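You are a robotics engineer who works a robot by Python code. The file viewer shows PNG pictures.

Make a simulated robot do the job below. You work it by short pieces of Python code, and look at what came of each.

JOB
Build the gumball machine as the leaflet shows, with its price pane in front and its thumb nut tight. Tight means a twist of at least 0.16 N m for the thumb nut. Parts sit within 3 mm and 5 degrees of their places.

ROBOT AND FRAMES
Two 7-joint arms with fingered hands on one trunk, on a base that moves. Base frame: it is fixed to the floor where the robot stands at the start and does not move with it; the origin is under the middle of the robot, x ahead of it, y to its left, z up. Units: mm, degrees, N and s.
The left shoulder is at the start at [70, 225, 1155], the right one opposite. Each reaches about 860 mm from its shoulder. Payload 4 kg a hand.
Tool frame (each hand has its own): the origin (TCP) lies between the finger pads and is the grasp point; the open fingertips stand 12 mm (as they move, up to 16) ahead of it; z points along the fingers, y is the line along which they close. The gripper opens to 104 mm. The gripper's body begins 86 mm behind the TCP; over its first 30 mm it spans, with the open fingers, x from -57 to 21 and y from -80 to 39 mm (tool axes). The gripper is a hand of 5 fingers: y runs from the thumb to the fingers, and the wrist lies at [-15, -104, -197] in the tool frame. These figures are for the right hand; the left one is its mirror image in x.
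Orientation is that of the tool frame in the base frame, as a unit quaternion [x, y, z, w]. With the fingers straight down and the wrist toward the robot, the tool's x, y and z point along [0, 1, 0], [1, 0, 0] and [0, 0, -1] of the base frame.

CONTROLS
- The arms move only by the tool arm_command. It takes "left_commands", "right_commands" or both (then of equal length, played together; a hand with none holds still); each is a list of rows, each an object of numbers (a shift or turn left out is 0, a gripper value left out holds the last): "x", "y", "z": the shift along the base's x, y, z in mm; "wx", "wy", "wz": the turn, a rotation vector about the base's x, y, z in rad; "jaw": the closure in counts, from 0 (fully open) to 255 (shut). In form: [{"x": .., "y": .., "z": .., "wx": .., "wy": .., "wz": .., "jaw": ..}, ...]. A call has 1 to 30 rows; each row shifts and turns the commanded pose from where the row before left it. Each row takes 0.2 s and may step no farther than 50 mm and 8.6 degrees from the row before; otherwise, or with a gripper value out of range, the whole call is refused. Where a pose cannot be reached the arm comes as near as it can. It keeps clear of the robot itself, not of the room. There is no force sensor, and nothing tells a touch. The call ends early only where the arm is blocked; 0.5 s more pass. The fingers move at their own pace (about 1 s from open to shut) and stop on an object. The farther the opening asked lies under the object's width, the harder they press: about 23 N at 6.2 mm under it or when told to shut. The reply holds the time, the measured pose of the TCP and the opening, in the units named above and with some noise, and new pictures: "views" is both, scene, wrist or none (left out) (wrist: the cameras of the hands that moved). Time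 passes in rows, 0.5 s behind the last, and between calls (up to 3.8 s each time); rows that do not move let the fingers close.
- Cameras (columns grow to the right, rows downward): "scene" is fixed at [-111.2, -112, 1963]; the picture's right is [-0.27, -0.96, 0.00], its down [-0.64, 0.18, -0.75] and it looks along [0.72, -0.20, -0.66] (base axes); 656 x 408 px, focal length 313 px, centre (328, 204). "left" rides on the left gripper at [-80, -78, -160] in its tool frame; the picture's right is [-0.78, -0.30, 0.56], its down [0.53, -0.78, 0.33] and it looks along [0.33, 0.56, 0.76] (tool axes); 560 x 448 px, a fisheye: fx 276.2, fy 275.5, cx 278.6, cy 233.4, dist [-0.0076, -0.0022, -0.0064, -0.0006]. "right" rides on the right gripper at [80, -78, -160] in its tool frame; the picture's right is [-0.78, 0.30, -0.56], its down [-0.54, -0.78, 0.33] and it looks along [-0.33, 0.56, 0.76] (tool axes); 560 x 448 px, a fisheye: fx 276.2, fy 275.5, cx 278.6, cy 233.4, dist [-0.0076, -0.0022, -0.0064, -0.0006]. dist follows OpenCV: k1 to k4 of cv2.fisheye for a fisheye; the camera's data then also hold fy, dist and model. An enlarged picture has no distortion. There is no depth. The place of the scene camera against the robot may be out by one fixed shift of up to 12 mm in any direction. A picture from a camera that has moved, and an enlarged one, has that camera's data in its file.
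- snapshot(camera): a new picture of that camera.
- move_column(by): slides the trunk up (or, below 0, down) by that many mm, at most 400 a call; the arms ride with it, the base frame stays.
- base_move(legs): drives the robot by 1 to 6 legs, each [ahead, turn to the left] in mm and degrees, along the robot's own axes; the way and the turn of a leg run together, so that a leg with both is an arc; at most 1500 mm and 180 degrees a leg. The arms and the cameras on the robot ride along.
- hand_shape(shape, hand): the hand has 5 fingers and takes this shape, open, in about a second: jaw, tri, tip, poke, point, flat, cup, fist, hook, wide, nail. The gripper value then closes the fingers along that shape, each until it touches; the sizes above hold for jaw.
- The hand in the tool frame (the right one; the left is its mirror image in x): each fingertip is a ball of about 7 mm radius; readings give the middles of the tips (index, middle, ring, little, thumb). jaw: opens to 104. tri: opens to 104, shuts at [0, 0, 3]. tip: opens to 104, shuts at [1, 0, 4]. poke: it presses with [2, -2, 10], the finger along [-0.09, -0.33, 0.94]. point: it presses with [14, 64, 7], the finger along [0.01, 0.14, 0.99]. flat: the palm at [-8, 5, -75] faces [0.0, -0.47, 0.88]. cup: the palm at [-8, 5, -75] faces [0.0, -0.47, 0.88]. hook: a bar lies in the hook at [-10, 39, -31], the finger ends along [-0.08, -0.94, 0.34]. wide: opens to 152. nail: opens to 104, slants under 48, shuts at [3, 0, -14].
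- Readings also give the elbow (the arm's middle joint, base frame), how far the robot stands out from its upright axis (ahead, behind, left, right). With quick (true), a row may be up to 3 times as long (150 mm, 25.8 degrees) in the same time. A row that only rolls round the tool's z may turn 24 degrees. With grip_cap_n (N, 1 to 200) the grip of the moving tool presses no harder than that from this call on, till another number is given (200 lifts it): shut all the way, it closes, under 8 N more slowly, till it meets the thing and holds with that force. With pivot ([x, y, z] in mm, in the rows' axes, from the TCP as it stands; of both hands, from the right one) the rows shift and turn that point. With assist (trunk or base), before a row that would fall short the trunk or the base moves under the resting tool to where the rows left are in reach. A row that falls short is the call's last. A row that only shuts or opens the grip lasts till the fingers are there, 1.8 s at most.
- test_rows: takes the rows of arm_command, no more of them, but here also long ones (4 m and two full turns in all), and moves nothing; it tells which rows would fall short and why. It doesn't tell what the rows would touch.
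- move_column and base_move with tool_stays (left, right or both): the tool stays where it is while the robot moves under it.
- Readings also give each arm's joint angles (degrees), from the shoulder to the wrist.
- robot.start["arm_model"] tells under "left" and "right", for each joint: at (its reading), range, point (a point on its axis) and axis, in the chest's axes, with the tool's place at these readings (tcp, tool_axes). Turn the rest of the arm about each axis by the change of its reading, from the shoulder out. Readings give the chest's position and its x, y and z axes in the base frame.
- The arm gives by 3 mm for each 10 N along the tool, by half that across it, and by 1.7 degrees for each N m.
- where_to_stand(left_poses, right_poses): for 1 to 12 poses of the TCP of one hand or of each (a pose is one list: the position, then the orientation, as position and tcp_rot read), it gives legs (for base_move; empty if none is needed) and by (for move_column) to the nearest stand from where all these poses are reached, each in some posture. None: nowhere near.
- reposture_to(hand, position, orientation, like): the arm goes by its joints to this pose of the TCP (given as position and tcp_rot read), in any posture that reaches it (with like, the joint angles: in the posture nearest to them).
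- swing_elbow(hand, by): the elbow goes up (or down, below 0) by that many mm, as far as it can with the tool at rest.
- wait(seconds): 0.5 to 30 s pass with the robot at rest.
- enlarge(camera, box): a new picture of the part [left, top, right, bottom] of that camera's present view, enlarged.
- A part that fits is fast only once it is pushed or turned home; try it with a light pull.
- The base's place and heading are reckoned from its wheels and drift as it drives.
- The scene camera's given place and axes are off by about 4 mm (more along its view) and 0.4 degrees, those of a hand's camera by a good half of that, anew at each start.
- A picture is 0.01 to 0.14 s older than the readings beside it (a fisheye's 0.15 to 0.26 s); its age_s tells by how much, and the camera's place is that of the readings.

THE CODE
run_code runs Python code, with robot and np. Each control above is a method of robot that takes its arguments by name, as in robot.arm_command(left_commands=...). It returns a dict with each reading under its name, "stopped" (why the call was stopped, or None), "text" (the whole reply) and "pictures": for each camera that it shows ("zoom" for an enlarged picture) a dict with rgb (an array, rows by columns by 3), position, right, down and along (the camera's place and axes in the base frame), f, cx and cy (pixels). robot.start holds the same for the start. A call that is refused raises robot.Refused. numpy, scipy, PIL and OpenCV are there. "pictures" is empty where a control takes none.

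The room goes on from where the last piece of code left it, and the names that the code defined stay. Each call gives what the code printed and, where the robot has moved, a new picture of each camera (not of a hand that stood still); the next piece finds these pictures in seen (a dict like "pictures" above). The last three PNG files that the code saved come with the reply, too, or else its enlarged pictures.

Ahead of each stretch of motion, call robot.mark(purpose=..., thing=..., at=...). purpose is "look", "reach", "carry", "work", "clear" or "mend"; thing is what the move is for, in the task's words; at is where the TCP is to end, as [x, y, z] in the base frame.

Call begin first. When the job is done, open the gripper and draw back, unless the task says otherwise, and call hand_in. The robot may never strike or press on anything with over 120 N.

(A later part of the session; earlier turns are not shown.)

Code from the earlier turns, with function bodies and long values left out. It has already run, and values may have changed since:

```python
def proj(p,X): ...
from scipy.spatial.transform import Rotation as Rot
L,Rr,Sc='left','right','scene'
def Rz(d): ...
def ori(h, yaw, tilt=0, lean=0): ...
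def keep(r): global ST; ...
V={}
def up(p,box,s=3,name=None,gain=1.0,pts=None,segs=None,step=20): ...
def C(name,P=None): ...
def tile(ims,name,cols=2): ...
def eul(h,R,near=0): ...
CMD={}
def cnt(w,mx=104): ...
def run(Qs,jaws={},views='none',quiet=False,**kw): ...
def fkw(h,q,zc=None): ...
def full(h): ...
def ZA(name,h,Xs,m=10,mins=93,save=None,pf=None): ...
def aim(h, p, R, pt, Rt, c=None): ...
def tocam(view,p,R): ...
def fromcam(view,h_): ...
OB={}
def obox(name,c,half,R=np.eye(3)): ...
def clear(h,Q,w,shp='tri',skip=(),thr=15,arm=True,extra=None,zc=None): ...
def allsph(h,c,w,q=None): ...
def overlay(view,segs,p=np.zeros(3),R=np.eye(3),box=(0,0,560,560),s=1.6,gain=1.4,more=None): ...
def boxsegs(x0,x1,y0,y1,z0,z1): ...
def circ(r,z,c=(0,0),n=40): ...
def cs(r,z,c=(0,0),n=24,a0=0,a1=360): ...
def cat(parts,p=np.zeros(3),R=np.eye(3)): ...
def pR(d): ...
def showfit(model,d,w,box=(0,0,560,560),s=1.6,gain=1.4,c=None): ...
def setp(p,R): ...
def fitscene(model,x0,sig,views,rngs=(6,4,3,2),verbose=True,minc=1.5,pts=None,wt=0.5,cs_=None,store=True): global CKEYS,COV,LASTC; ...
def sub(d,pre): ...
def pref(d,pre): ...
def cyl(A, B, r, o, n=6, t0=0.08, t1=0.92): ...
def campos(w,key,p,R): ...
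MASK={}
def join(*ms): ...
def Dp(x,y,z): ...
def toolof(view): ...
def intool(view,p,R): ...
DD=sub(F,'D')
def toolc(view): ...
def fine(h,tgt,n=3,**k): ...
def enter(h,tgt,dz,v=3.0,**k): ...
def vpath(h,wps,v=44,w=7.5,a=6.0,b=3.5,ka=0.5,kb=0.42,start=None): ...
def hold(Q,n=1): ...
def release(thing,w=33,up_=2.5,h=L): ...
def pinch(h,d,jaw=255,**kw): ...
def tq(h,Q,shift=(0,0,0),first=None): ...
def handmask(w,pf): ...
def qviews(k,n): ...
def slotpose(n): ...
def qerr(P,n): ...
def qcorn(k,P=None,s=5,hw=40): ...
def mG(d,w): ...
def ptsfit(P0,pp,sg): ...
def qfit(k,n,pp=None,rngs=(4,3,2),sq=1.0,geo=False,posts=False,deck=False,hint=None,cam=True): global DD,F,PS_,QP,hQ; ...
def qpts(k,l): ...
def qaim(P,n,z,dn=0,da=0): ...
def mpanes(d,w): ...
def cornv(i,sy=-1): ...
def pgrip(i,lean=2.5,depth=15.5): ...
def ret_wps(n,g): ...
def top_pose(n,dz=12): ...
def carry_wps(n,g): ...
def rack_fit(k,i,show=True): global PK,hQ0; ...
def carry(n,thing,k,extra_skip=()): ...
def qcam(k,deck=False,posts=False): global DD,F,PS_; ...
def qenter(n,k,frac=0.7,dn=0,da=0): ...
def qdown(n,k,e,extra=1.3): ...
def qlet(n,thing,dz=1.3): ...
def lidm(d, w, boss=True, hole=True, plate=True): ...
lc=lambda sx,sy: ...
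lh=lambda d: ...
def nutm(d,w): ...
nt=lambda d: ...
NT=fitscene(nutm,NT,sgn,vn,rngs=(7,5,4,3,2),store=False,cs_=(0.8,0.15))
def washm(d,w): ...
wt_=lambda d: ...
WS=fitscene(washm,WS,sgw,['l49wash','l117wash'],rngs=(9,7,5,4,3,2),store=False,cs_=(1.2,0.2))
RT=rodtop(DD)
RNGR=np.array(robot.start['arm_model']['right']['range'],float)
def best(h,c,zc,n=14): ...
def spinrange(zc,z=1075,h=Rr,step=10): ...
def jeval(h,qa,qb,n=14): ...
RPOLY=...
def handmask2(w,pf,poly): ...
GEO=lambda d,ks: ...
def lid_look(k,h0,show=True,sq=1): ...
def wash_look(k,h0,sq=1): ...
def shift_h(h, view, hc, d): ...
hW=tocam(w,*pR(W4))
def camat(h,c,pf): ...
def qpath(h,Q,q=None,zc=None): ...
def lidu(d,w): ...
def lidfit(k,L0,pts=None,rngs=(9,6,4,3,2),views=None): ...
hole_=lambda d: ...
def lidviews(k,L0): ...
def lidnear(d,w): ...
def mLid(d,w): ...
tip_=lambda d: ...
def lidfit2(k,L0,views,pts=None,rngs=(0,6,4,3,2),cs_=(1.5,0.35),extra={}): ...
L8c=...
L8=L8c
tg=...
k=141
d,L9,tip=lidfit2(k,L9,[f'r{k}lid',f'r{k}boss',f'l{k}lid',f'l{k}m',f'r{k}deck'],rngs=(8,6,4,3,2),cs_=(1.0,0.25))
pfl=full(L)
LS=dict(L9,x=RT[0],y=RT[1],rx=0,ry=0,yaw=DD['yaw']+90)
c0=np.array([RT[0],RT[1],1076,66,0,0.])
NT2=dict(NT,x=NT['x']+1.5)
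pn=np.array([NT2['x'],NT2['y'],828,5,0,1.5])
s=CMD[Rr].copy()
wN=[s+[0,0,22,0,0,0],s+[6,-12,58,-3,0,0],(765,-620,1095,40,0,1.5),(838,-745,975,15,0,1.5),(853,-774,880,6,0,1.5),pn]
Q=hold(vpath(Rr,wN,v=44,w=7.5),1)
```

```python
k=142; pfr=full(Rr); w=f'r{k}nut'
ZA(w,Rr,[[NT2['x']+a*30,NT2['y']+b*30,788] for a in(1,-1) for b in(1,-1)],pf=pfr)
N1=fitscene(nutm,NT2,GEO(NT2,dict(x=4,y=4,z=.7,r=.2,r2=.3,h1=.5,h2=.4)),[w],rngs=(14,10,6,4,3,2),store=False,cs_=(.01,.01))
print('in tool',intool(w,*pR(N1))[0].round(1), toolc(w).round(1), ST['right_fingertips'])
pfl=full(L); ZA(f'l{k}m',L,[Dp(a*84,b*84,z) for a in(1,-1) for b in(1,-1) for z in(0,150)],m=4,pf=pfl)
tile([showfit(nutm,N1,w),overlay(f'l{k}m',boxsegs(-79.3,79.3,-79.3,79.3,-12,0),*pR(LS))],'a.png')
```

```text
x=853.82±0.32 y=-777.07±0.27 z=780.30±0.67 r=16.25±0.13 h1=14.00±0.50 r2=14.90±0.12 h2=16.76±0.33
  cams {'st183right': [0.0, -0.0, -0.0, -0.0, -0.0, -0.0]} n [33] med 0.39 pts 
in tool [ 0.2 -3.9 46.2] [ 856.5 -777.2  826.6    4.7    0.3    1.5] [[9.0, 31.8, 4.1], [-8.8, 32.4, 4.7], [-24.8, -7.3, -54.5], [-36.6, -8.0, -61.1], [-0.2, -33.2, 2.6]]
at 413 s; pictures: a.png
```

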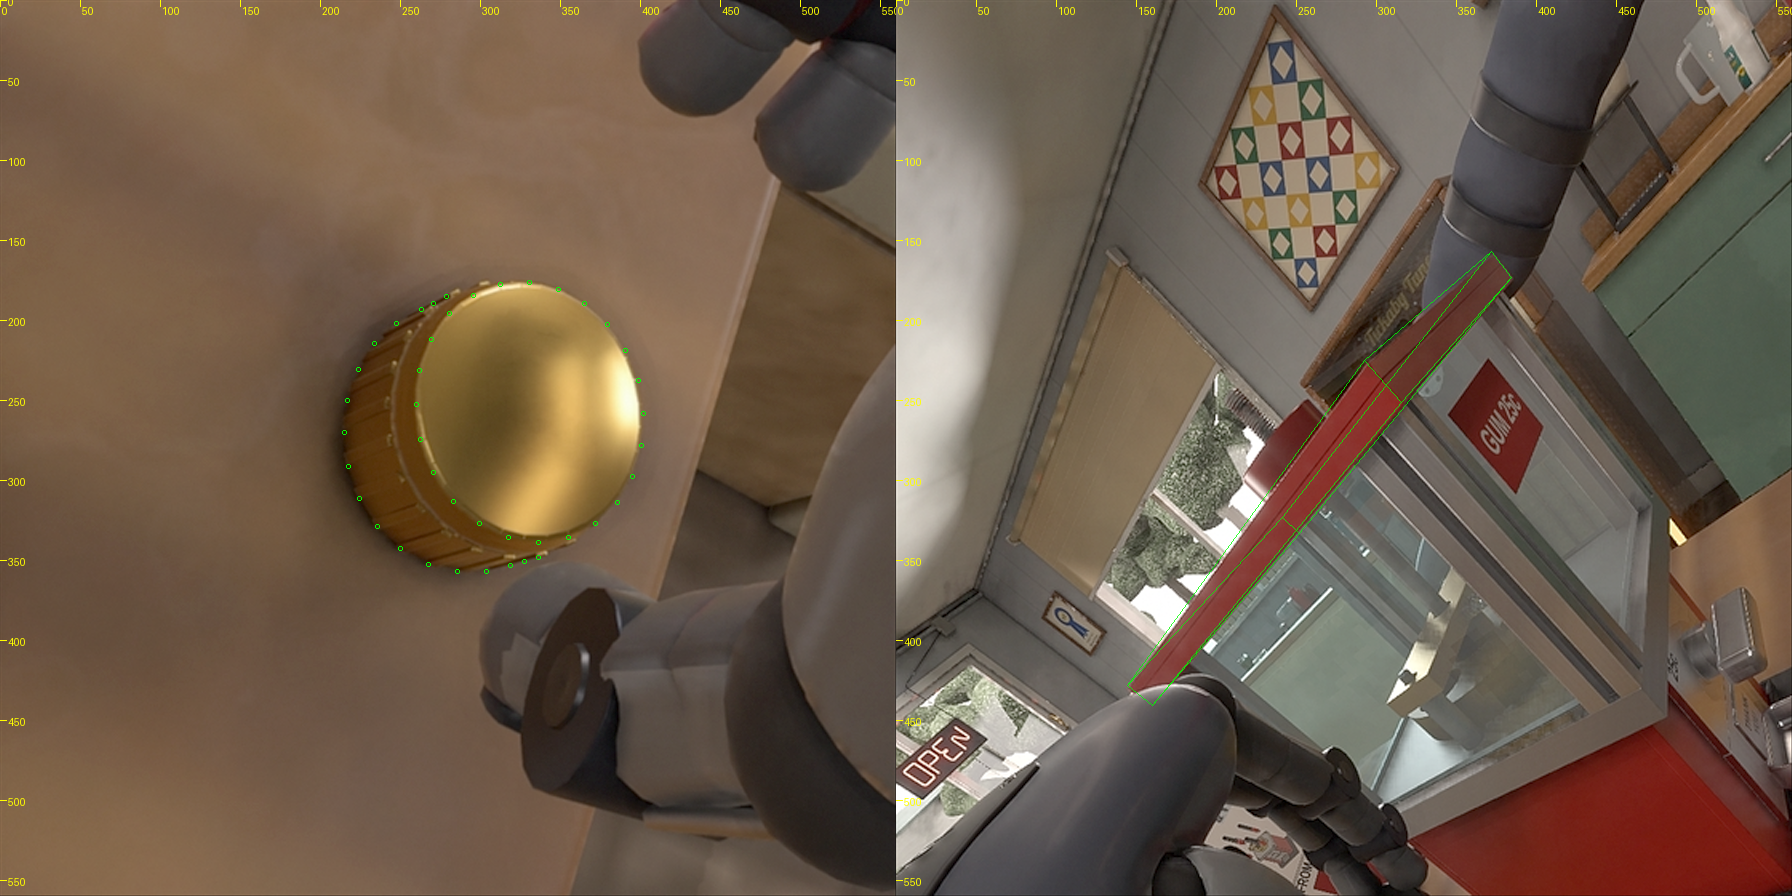

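```python
pt,Rt=toolof(w); tgt=pR(N1)[0]-Rt@[0.6,-0.3,12.7]; dlt=tgt-pt; print(dlt.round(2))
c1=CMD[Rr]+np.r_[dlt,0,0,0]
Q=hold(vpath(Rr,[c1+[0,0,17,0,0,0],c1],v=10,a=5,b=2.5),1); print(len(Q),tq(Rr,Q))
run({Rr:Q},{Rr:[cnt(46,102)]})
def nut_look(k,N0,free=None,h=Rr,rngs=(12,9,6,4,3,2),pts=None):
    pf=full(h); w=f'{h[0]}{k}nut'; p=pR(N0)[0]; ZA(w,h,[p+[a*30,b*30,8] for a in(1,-1) for b in(1,-1)],pf=pf)
    N=fitscene(nutm,N0,GEO(N0,free or dict(x=2,y=2,z=1)),[w],rngs=rngs,store=False,cs_=(.01,.01),pts=pts)
    ih=intool(w,*pR(N)); print('nut in tool',ih[0].round(1),ih[1][:,2].round(3)); return N,w
k=143; N2,w=nut_look(k,N1); print(ST['right_fingertips'])
showfit(nutm,N2,w).save('a.png')
```

```text
[ -2.7   -0.52 -33.55]
7 ok
right at [ 855.  -777.5  794.4    4.6    0.1    1.5] err [ 2.3 -1.  -0.  -0.4  0.1 -0. ] w 46.5 q [ 30.  22. -36.  40.  59. -25. -28.] elb [ 486. -752. 1150.] zc 1412.4
x=854.37±0.33 y=-777.50±0.28 z=780.01±0.67
  cams {'st184right': [0.0, -0.0, -0.0, 0.0, 0.0, 0.0]} n [30] med 0.36 pts 
nut in tool [ 0.  -0.2 13.8] [ 0.    0.03 -1.  ]
[[8.7, 30.1, 4.2], [-8.9, 29.6, 4.3], [-24.8, -7.3, -54.5], [-37.3, -7.9, -61.2], [0.5, -31.0, 3.1]]
at 415 s; pictures: scene, right, a.png
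```

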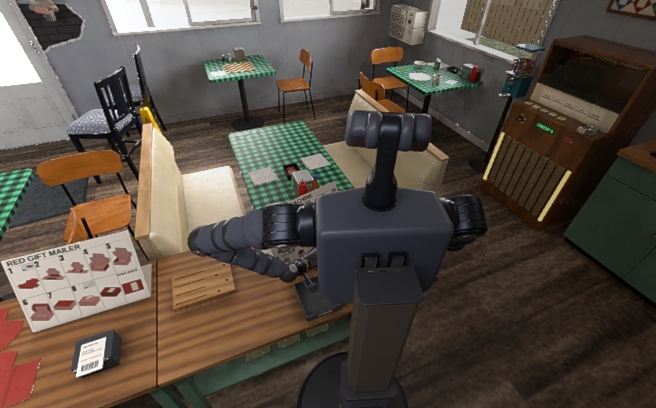

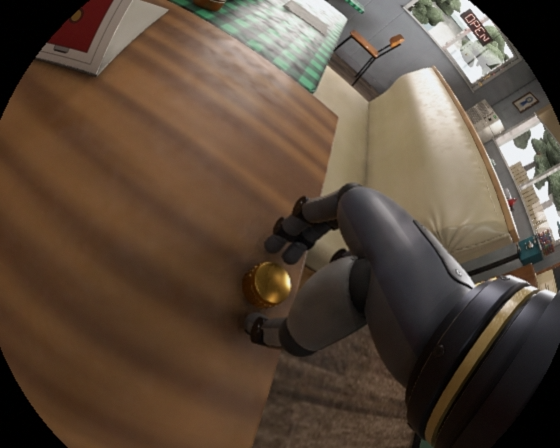

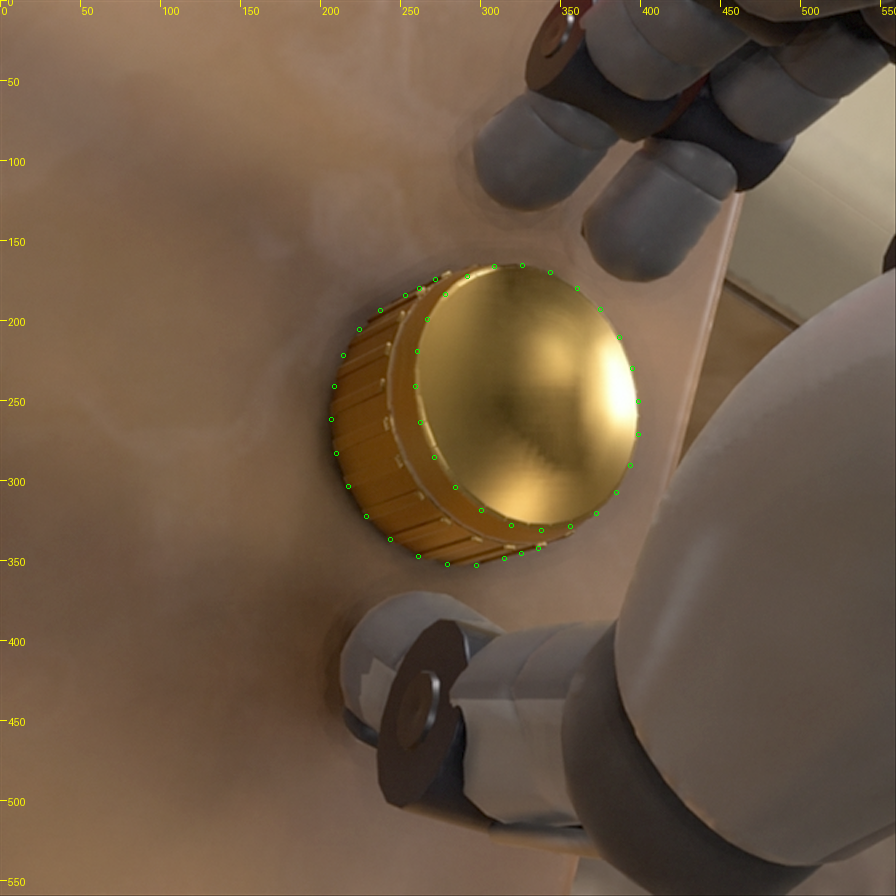

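```python
pinch(Rr,np.array([0,0,-1.3]),255,grip_cap_n=14)
robot.mark(purpose='carry',thing='thumb nut',at=[float(RT[0]),float(RT[1]),1085.0])
OB.pop('nut',None)
run({Rr:hold(vpath(Rr,[CMD[Rr]+[0,0,30,0,0,0]],v=14,a=6,b=6),1)})
k=144; N3,w=nut_look(k,dict(N2,z=N2['z']+30,rx=0,ry=0),free=dict(x=2,y=2,z=2,rx=3,ry=3)); hN=tocam(w,*pR(N3)); print(ST['right_fingertips'])
showfit(nutm,N3,w).save('a.png')
```

```text
right at [ 853.6 -777.9  793.9    4.6    0.1    1.5] err [ 0.9 -1.4  0.8 -0.4  0.1 -0. ] w 25.3 q [ 30.  21. -36.  39.  59. -25. -29.] elb [ 484. -749. 1154.] zc 1412.4
tips [[9.4, 17.4, 4.4], [-9.6, 17.7, 2.9], [-25.6, -7.3, -60.1], [-34.8, -8.2, -65.8], [0.0, -21.4, 3.0]] 
right at [ 853.5 -778.2  823.3    4.6    0.1    1.5] err [ 0.8 -1.7  0.2 -0.4  0.1 -0. ] w 24.3 q [ 28.  25. -35.  50.  50. -30. -17.] elb [ 470. -770. 1151.] zc 1412.4
x=854.76±0.57 y=-778.59±0.47 z=811.23±0.87 rx=0.43±1.03 ry=1.55±1.02
  cams {'st186right': [-0.0, 0.0, 0.0, -0.0, 0.0, -0.0]} n [24] med 0.46 pts 
nut in tool [-0.5  0.2 12. ] [-0.01  0.05 -1.  ]
[[9.4, 17.4, 4.4], [-9.6, 17.7, 2.9], [-24.3, -4.9, -66.4], [-36.7, -5.7, -71.7], [0.0, -21.4, 3.0]]
at 418 s; pictures: scene, right, a.png
```

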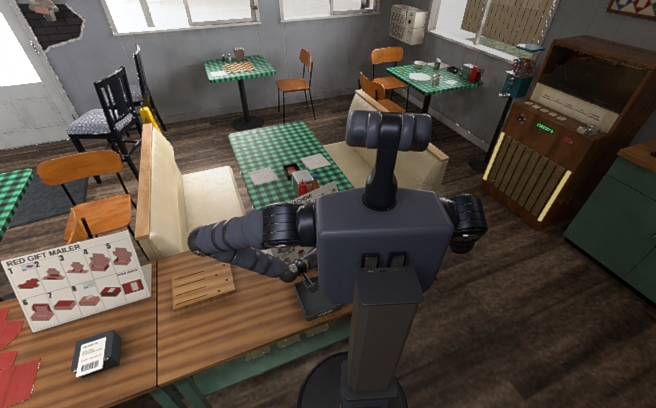

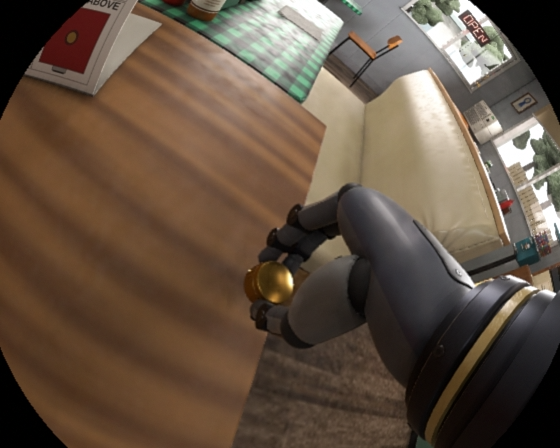

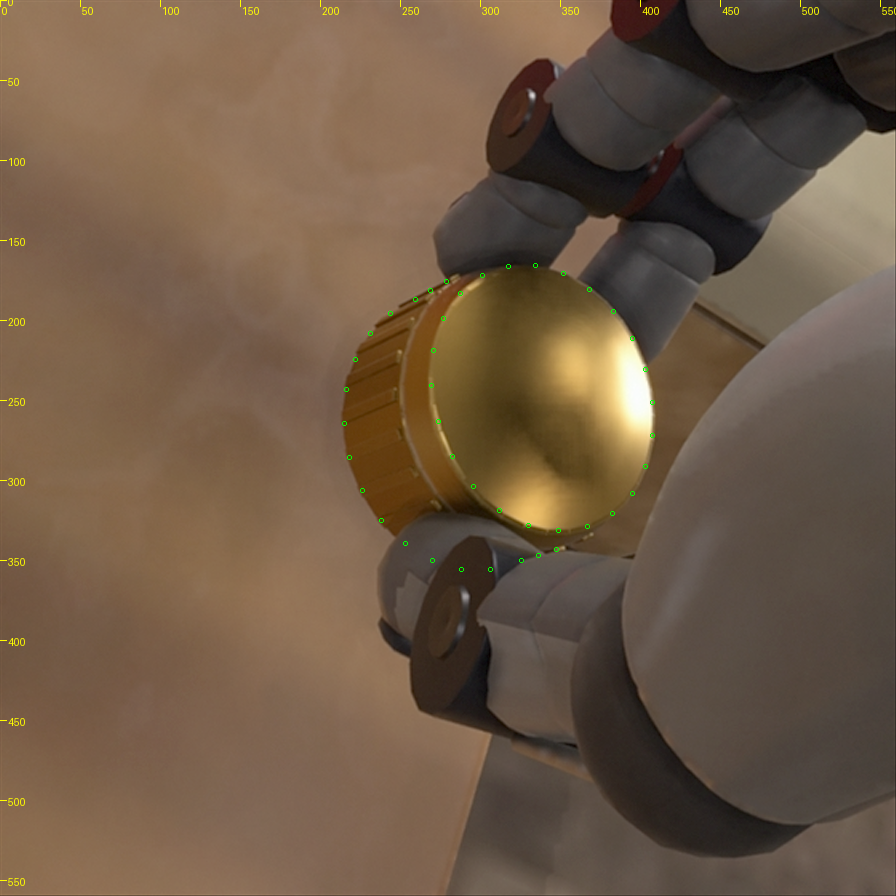

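```python
W5,hW=wash_look(k,hW)
ihW=intool(f'l{k}wash',*pR(W5))
Rt_=ori(L,-55,0,0); 
# hand orientation at yaw -55 that makes the washer level
def level(h,ih,yaw):
    R=ori(h,yaw,0,0); n=R@ih[1][:,2]; ax=np.cross(n,[0,0,1]); D=Rot.from_rotvec(ax/np.linalg.norm(ax)*np.arcsin(np.linalg.norm(ax))).as_matrix(); return D@R
Rl=level(L,ihW,-55); hv=np.r_[RT+[0,0,13]-Rl@ihW[0],eul(L,Rl,-55)]; print('hover',hv.round(1))
QL=vpath(L,[(668,-345,1010,-62,-5,22),(672,-375,1085,-58,-2,11),(682,-450,1110,-55,hv[4],hv[5]),hv],v=30,w=5); print(len(QL),tq(L,QL)); clear(L,QL,30,thr=40); print(qpath(L,QL)[[0,len(QL)//2,-1]].round(0))
pfr=full(Rr)
for c in[(715,-635,1045,95,0,1.5),(725,-640,1020,100,0,10),(730,-650,1010,100,0,20)]:
    c=np.array(c,float); q=camat(Rr,c,pfr); Q=vpath(Rr,[(835,-765,900,20,0,1.5),(785,-715,990,55,0,c[5]*.6),c],v=40,w=7.5)
    print(c,q['position'].round(0),proj(q,RT).round(0),len(Q),tq(Rr,Q),qpath(Rr,Q)[-1].round(0)); clear(Rr,Q,30,thr=40)
    A=allsph(L,hv,40);B_=allsph(Rr,c,30); print('gap',(np.linalg.norm(A[:,None,:3]-B_[None,:,:3],axis=2)-A[:,None,3]-B_[None,:,3]).min())
showfit(washm,W5,f'l{k}wash').save('a.png')
```

```text
x=674.47±0.79 y=-340.08±0.50 z=921.96±0.46 rx=-18.22±1.39 ry=-18.95±1.09
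  cams {'st186left': [-0.0, -0.0, 0.0, -0.0, 0.0, -0.0]} n [29] med 0.56 pts 
washer in tool [ 2.7 -5.1 11. ] [-0.01  0.1  -0.99]
hover [ 685.1 -489.1 1099.   -55.     0.5    5.6]
14 ok
clear: thumb/rod 16@13, fing/lid 25@4, fing/rod 25@12, thumb/boss 34@13, fing/paneLf 37@4, fing/boss 38@13
[[  38.   57. -111.  116.  -71.  -39.  109.    0.    0.]
 [  74.   45. -109.  142.   16.  -62.   72.    0.    0.]
 [  75.   27. -104.  130.   25.  -67.   75.    0.    0.]]
[ 715.  -635.  1045.    95.     0.     1.5] [ 642. -724. 1203.] [323. 129.] 18 ok [ 36.  44. -45.  98.  91. -83. -72.   0.   0.]
clear: thumb/table 39@0, fing/table 40@0
gap 66.8057693709521
[ 725. -640. 1020.  100.    0.   10.] [ 664. -757. 1164.] [328. 125.] 19 ok [ 35.  40. -43.  85.  98. -87. -86.   0.   0.]
clear: thumb/table 39@0, fing/table 40@0
gap 86.4661664928303
[ 730. -650. 1010.  100.    0.   20.] [ 673. -790. 1134.] [314. 128.] 19 ok [ 35.  37. -40.  73. 105. -91. -96.   0.   0.]
clear: thumb/table 39@0, fing/table 40@0
gap 105.472566158568
at 418 s; pictures: scene, a.png
```

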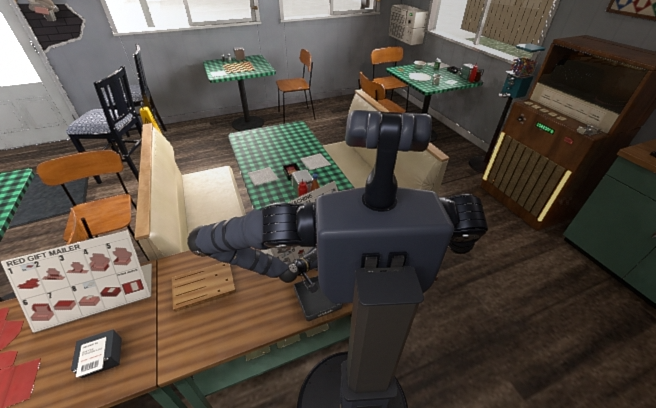

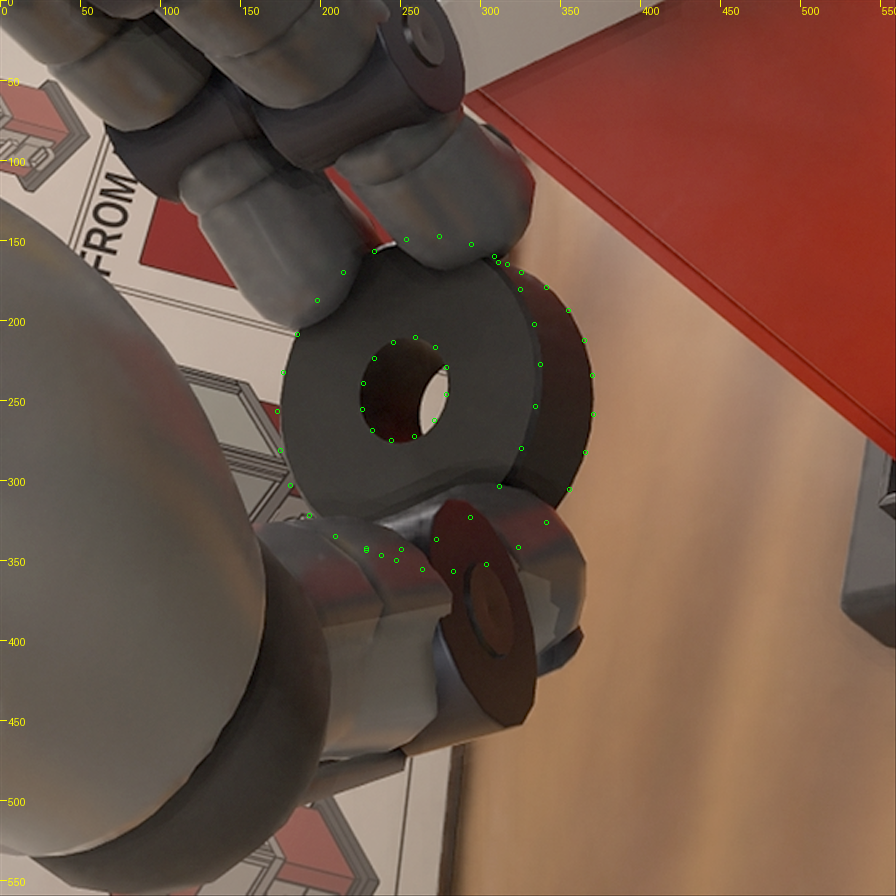

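```python
QL=hold(vpath(L,[(682,-345,1010,-62,-5,20),(692,-378,1085,-58,-2,9),(690,-452,1110,-55,hv[4],hv[5]),hv],v=28,w=5),1)
cR=np.array([725,-638,1024,100,0,9.]); QR=hold(vpath(Rr,[(835,-765,900,20,0,1.5),(785,-715,985,55,0,5),cR],v=40,w=7.6),1)
a,b=tq(L,QL),tq(Rr,QR); print(len(QL),len(QR),a,b,qpath(L,QL)[:,3].max()); clear(L,QL,30,thr=30)
assert a==b=='ok'
robot.mark(purpose='carry',thing='washer',at=[float(hv[0]),float(hv[1]),1064.5])
run({L:QL,Rr:QR},views='wrist')
```

```text
16 20 ok ok 140.73649586702223
clear: thumb/rod 16@14, fing/lid 22@5, fing/rod 26@14
left at [ 685.3 -491.6 1096.9  -55.5    0.5    6.1] err [ 0.2 -2.5 -2.1 -0.5 -0.   0.5] w 14.4 q [  79.   26. -108.  130.   24.  -64.   79.] elb [ 764. -105. 1348.] zc 1412.0
right at [ 726.2 -639.5 1024.7   99.5    0.2    8.8] err [ 1.2 -1.5  0.7 -0.5  0.2 -0.2] w 24.5 q [ 35.  39. -42.  86.  96. -87. -84.] elb [ 459. -835. 1205.] zc 1412.0
at 423 s; pictures: scene, right, left
```

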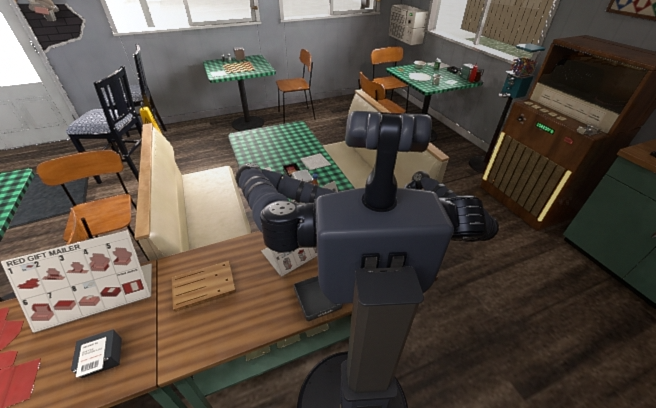

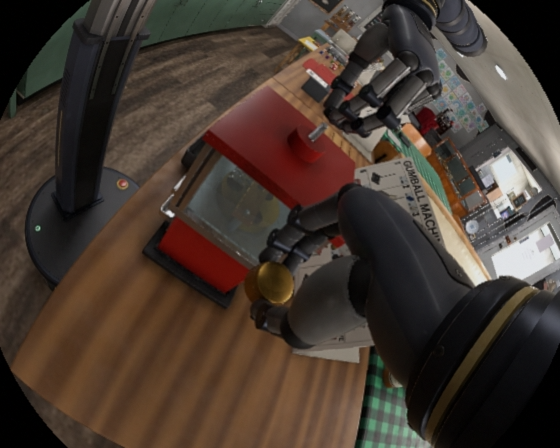

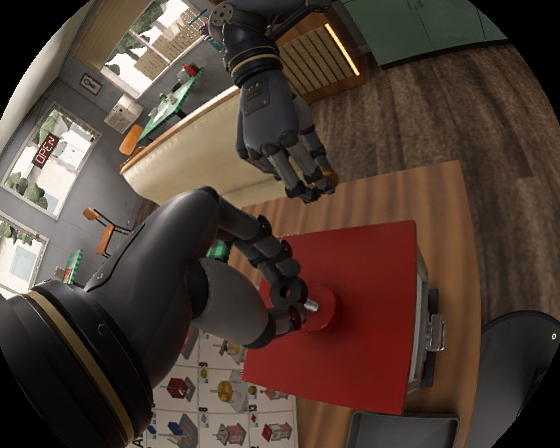

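```python
def wviews(k):
    pfl=full(L); pfr=full(Rr); V['tmp']=pfl; p,R=fromcam('tmp',hW); pl_,Rl_=pR(LS)
    for h,pf in((L,pfl),(Rr,pfr)):
        ZA(f'{h[0]}{k}w',h,[p+[0,0,12],np.r_[RT[:2],1045]],pf=pf)
        w=f'{h[0]}{k}lid'; ZA(w,h,[pl_+Rl_@[a*86,b*86,-5] for a in(1,-1) for b in(1,-1)],m=4,pf=pf)
        if h==L: handmask(w,pf)
        else: handmask2(w,pf,RPOLY)
    return dict(WS,**setp(p,R))
k=145; W6=wviews(k)
segW=[circ(14,0),circ(14,9.1),circ(4.6,9.1),circ(4.6,0)]
more=[np.array(circ(2.9,0))+RT,np.array(circ(19.7,0))+[RT[0],RT[1],LS['z']+17.14],np.array(circ(4.5,0))+[RT[0],RT[1],LS['z']+17.14]]
tile([overlay(f'{h}{k}w',segW,*pR(W6),more=more) for h in 'lr']+[showfit(lidm,LS,f'{h}{k}lid',c=C(f'{h}{k}lid')) for h in 'lr'],'a.png')
```

```text
at 423 s; pictures: a.png
```

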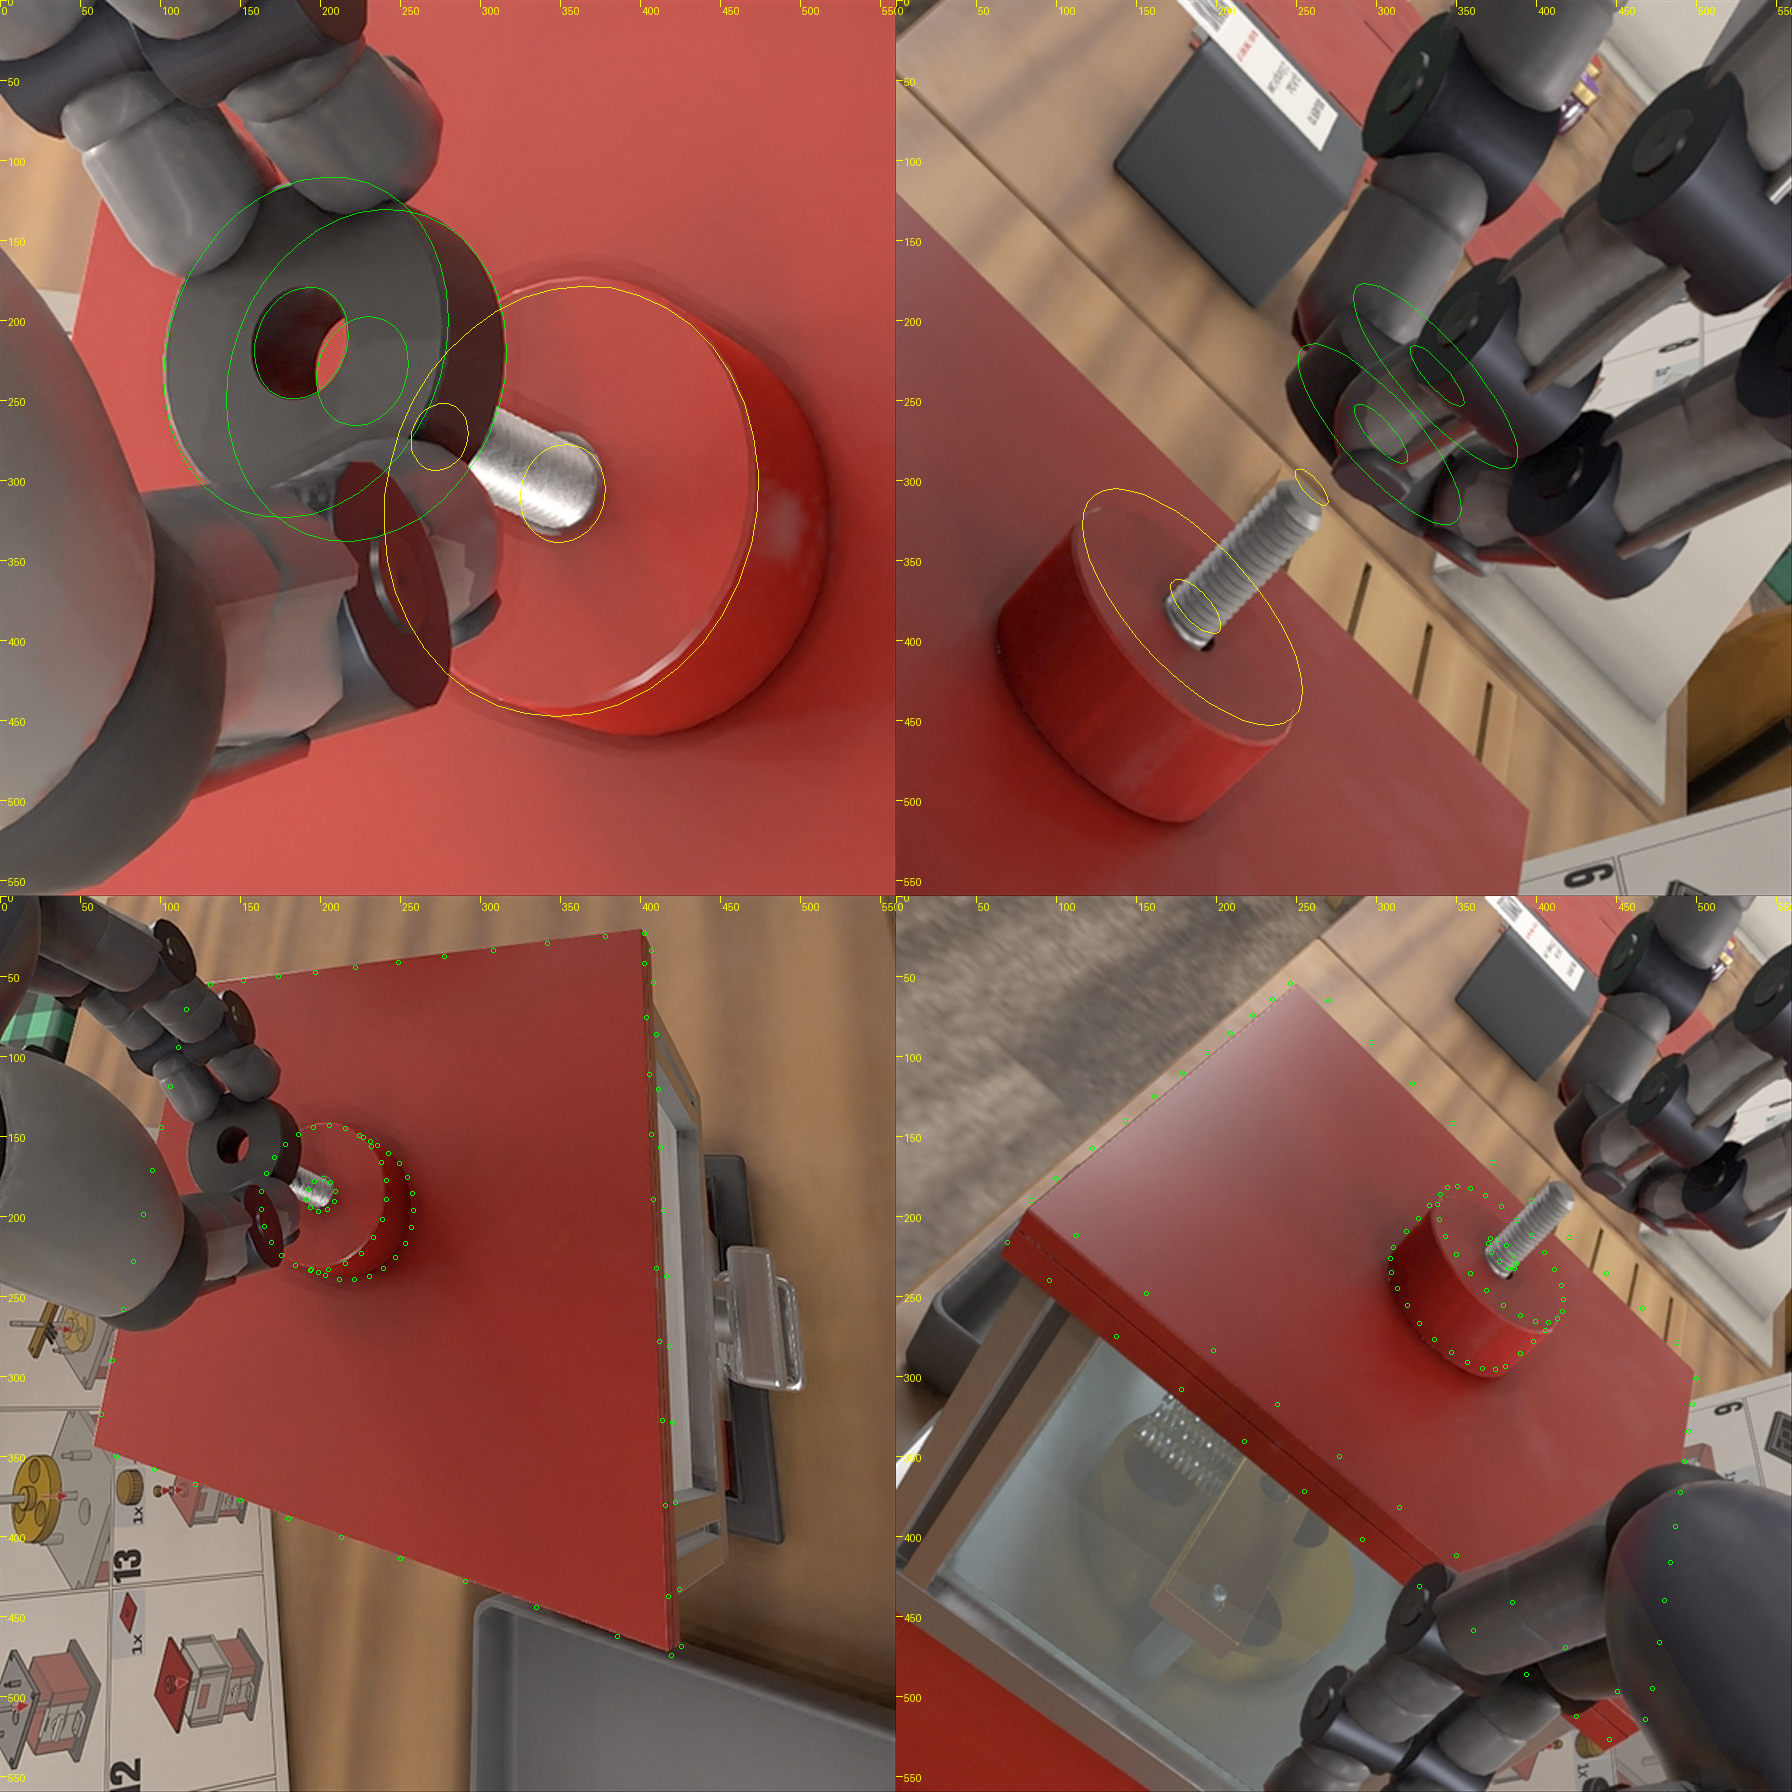

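```python
def rodtipm(d,w,z0=1056,z1=1071,top=True):
    o,o0=campos(w,'rodt',np.zeros(3),np.eye(3)); c=(d['Tx'],d['Ty'])
    parts=cyl((*c,z0),(*c,z1),3.75,o,5)
    if top: parts.append(cs(2.9,d['Tz'],c,n=10))
    return cat(parts)
WV={}
def mW(d,w):
    Ld=sub(d,'K'); Wd=sub(d,'W')
    if w.endswith('lid'): return lidm(Ld,w,boss=False,hole=False)
    parts=[lidm(Ld,w,plate=False,hole=False),rodtipm(d,w,**WV.get(w,dict(top=w[0]=='r')))]
    if w[0]=='l': parts.append(washm(Wd,w))
    return join(*parts)
lcK=lambda sx,sy,z=0:(lambda d:pR(sub(d,'K'))[0]+pR(sub(d,'K'))[1]@[sx*d['Kh'],sy*d['Kh'],z])
MASK[f'l{k}w']=[[(215,290),(250,275),(290,295),(315,330),(312,385),(280,430),(120,500),(0,520),(0,310),(190,295)],[(0,0),(280,0),(278,100),(240,135),(200,125),(175,115),(150,165),(110,175),(0,100)]]
def wfit(k,W0,pts=None,rngs=(0,8,6,4,3,2)):
    x0={**pref(LS,'K'),**pref(W0,'W'),'Tx':RT[0],'Ty':RT[1],'Tz':RT[2]}
    sg=GEO(x0,dict(Wx=3,Wy=3,Wz=3,Wrx=3,Wry=3,Tx=.5,Ty=.5,Tz=.7,Kyaw=.3))
    d=fitscene(mW,x0,sg,[f'l{k}w',f'l{k}lid',f'r{k}w',f'r{k}lid'],rngs=rngs,pts=pts,cs_=(2,0.4),store=True)
    Wd=sub(d,'W'); tip=np.array([d['Tx'],d['Ty'],d['Tz']]); print('washer - tip',(pR(Wd)[0]-tip).round(2)); return d,Wd,tip
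pts=[(f'r{k}lid',lcK(1,1),(250,55)),(f'r{k}lid',lcK(-1,1),(82,193)),(f'r{k}lid',lcK(1,-1),(498,296)),(f'l{k}lid',lcK(-1,1),(400,20)),(f'l{k}lid',lcK(1,-1),(59,343)),(f'l{k}w',lambda d:wt_(sub(d,'W')),(187.5,214))]
d,W6b,tip=wfit(k,W6,pts)
more=[np.array(circ(2.9,0))+tip]
tile([showfit(mW,d,f'l{k}w'),overlay(f'r{k}w',segW,*pR(W6b),more=more,box=(150,130,430,410),s=3.2,gain=1.9)]+[showfit(mW,d,f'{h}{k}lid') for h in 'lr'],'a.png')
```

```text
Kyaw=94.99±0.19 Wx=686.53±0.84 Wy=-486.57±0.37 Wz=1085.10±1.03 Wrx=-1.40±1.41 Wry=-0.46±1.21 Tx=684.98±0.23 Ty=-484.46±0.18 Tz=1075.12±0.25
  cams {'st187left': [0.11, 0.47, -0.16, 0.06, -0.07, -0.11], 'st187right': [0.37, -0.58, 0.38, -0.26, -0.16, -0.02]} n [53, 37, 38, 29] med 0.4 pts [ 0.3 -0.5 -0.   1.2  0.3  0.8  0.9  0.5 -0.1  0.6  0.   0.1]
washer - tip [ 1.55 -2.11  9.98]
at 423 s; pictures: a.png
```

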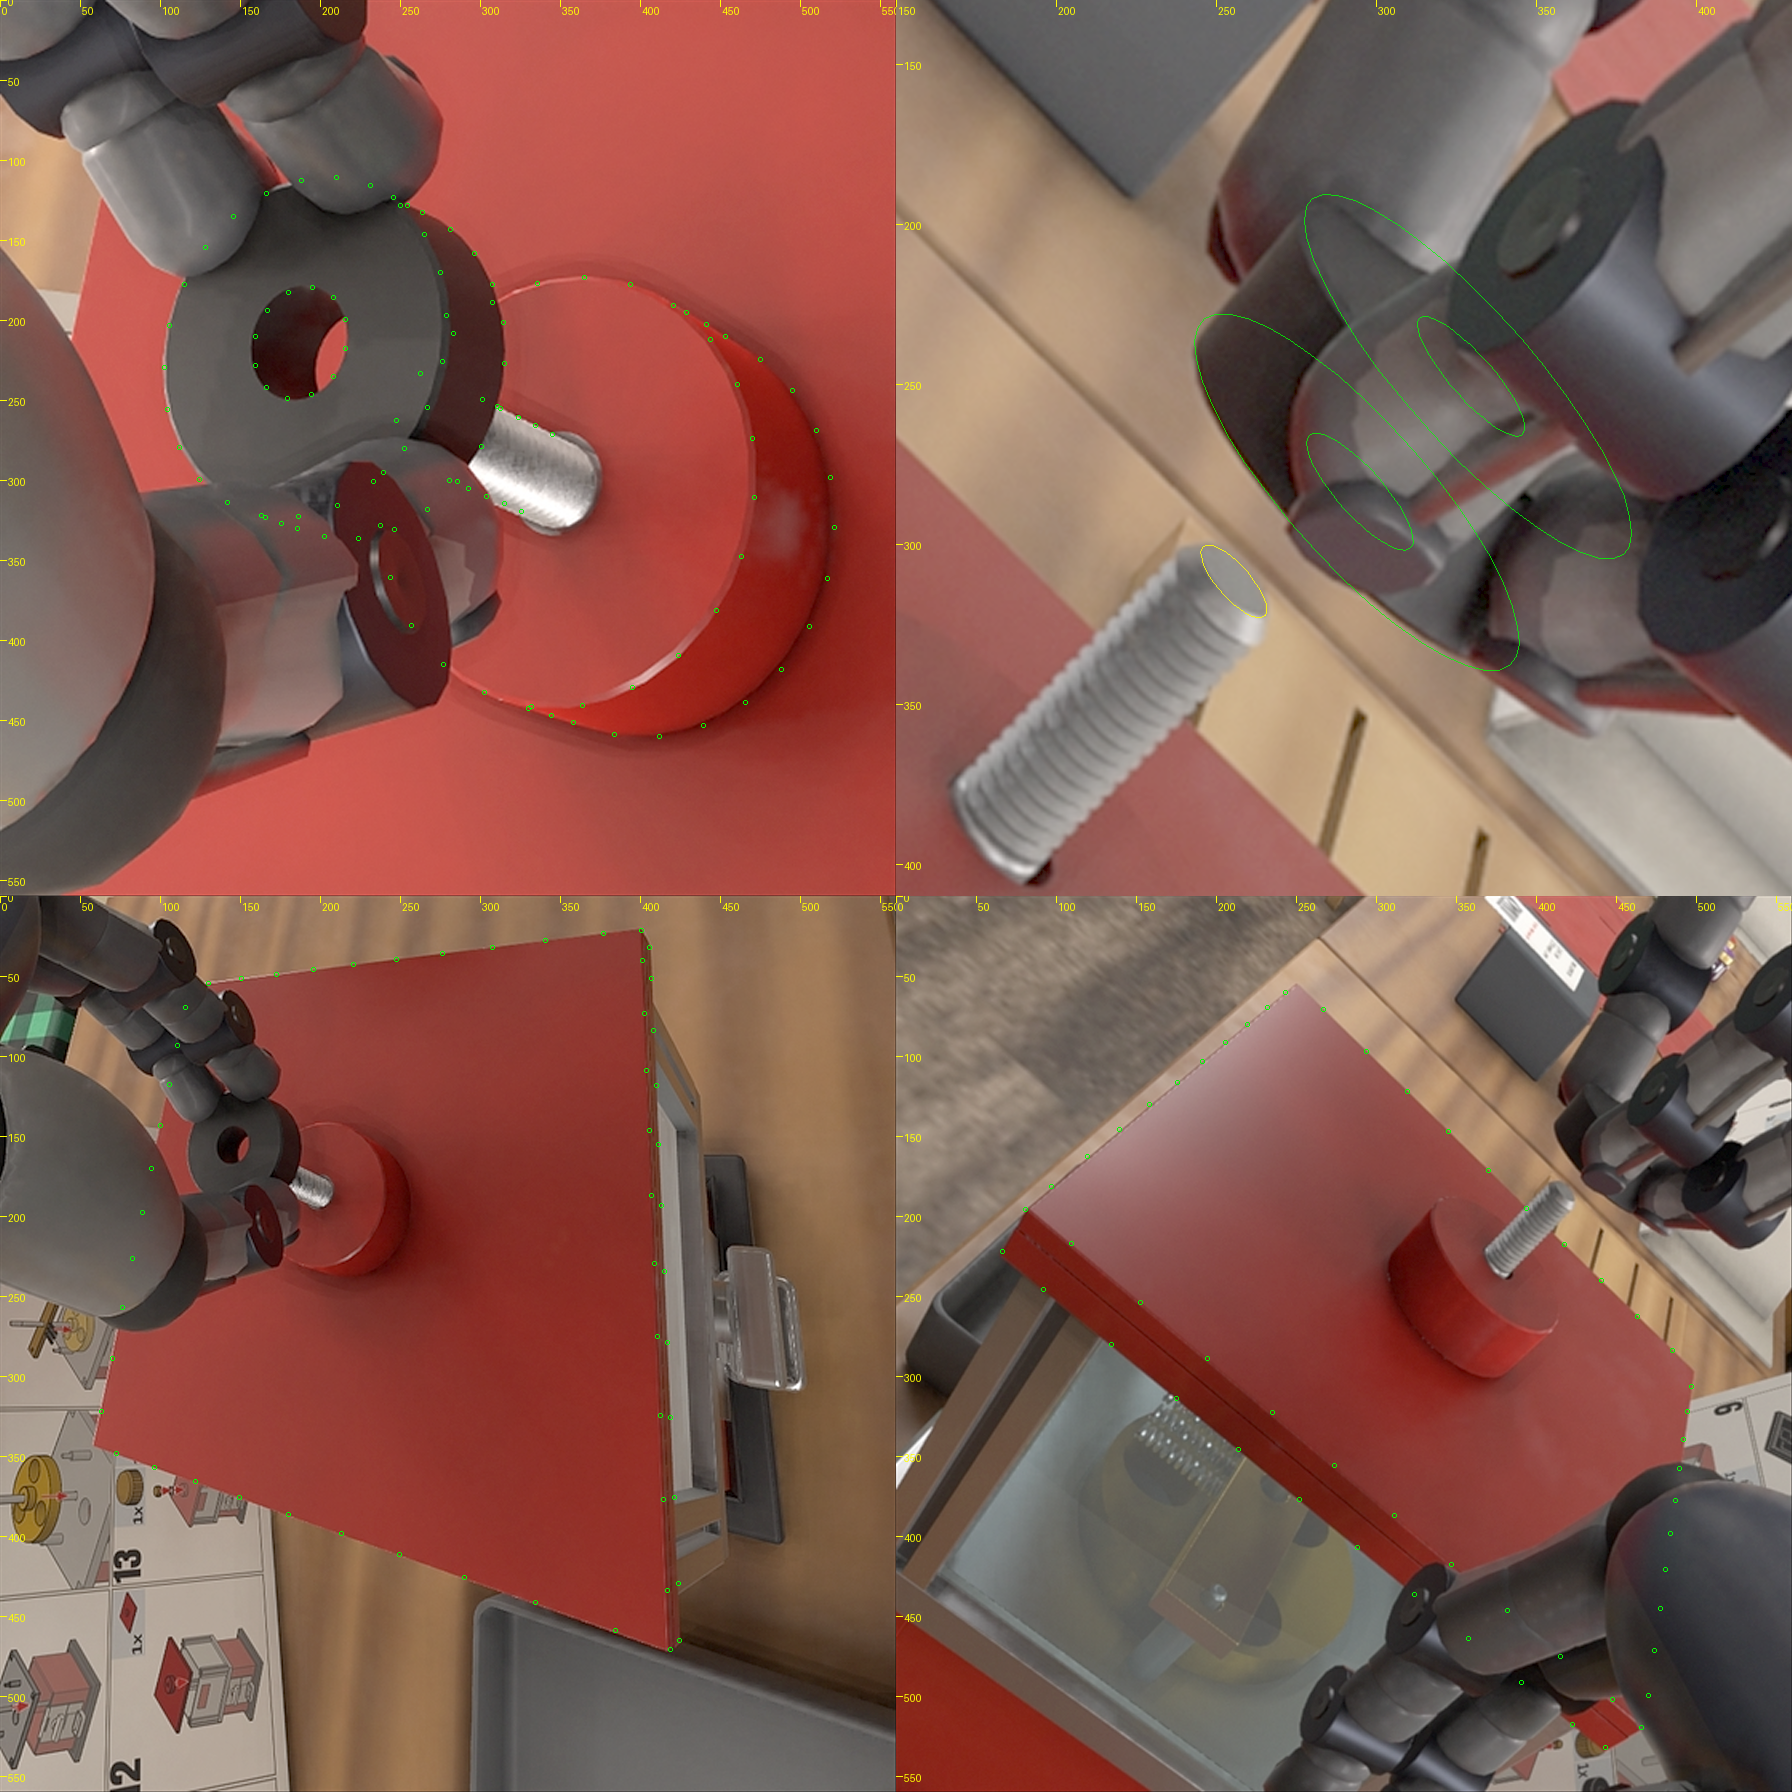

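```python
W6=W6b; hW=tocam(f'l{k}w',*pR(W6)); hW0=hW
tg=aim(L,*pR(W6),tip+[0,0,3.0],pR(dict(W6,rx=W6['rx']*.5,ry=W6['ry']*.5))[1]); print((tg-CMD[L]).round(2))
fine(L,tg,n=3)
def wmask(k,src):
    # the fingers' outline, fixed in the left camera
    c0,c1=V[f'l{src}w'],V[f'l{k}w']; MASK[f'l{k}w']=[(((np.array(P_,float)-[c0['cx'],c0['cy']])/c0['f'])*c1['f']+[c1['cx'],c1['cy']]).tolist() for P_ in MASK[f'l{src}w']]
k=146; W7=wviews(k)
_mW=mW
def mW(d,w):
    E=_mW(d,w)
    if w[0]=='r' and w.endswith('w'):
        Wd=sub(d,'W'); p,R=pR(Wd); o,o0=campos(w,'wash',p,R); az=np.degrees(np.arctan2(o0[1],o0[0]))
        E=join(E,cat([cs(Wd['r'],0,n=7,a0=az-85,a1=az-25),cs(Wd['r'],0,n=3,a0=az+15,a1=az+40)],p,R))
    return E
MASK[f'l{k}w']=MASK['l145w']
d,W7b,tip=wfit(k,W7,rngs=(10,8,6,4,3,2))
more=[np.array(circ(2.9,0))+tip]
tile([showfit(mW,d,f'l{k}w'),overlay(f'r{k}w',segW,*pR(W7b),more=more,box=(150,130,430,410),s=3.2,gain=1.9)],'a.png')
```

```text
[-1.49  1.94 -7.01 -0.02 -0.21 -0.71]
left at [ 683.8 -488.  1090.6  -55.5    0.4    5.5] err [ 0.2 -0.8 -1.4 -0.5  0.1  0.6] w 13.9 q [  79.   26. -109.  130.   24.  -64.   79.] elb [ 764. -107. 1347.] zc 1412.0
Kyaw=94.99±0.20 Wx=684.43±0.40 Wy=-483.87±0.28 Wz=1080.83±0.45 Wrx=-0.40±1.43 Wry=0.17±0.95 Tx=684.96±0.24 Ty=-483.98±0.19 Tz=1074.86±0.62
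  cams {'st188left': [-0.39, 0.02, 0.81, 0.01, -0.04, 0.02], 'st188right': [0.13, -0.75, 0.89, -0.2, -0.15, -0.06]} n [53, 37, 36, 32] med 0.24 pts 
washer - tip [-0.52  0.11  5.97]
at 424 s; pictures: scene, left, a.png
```

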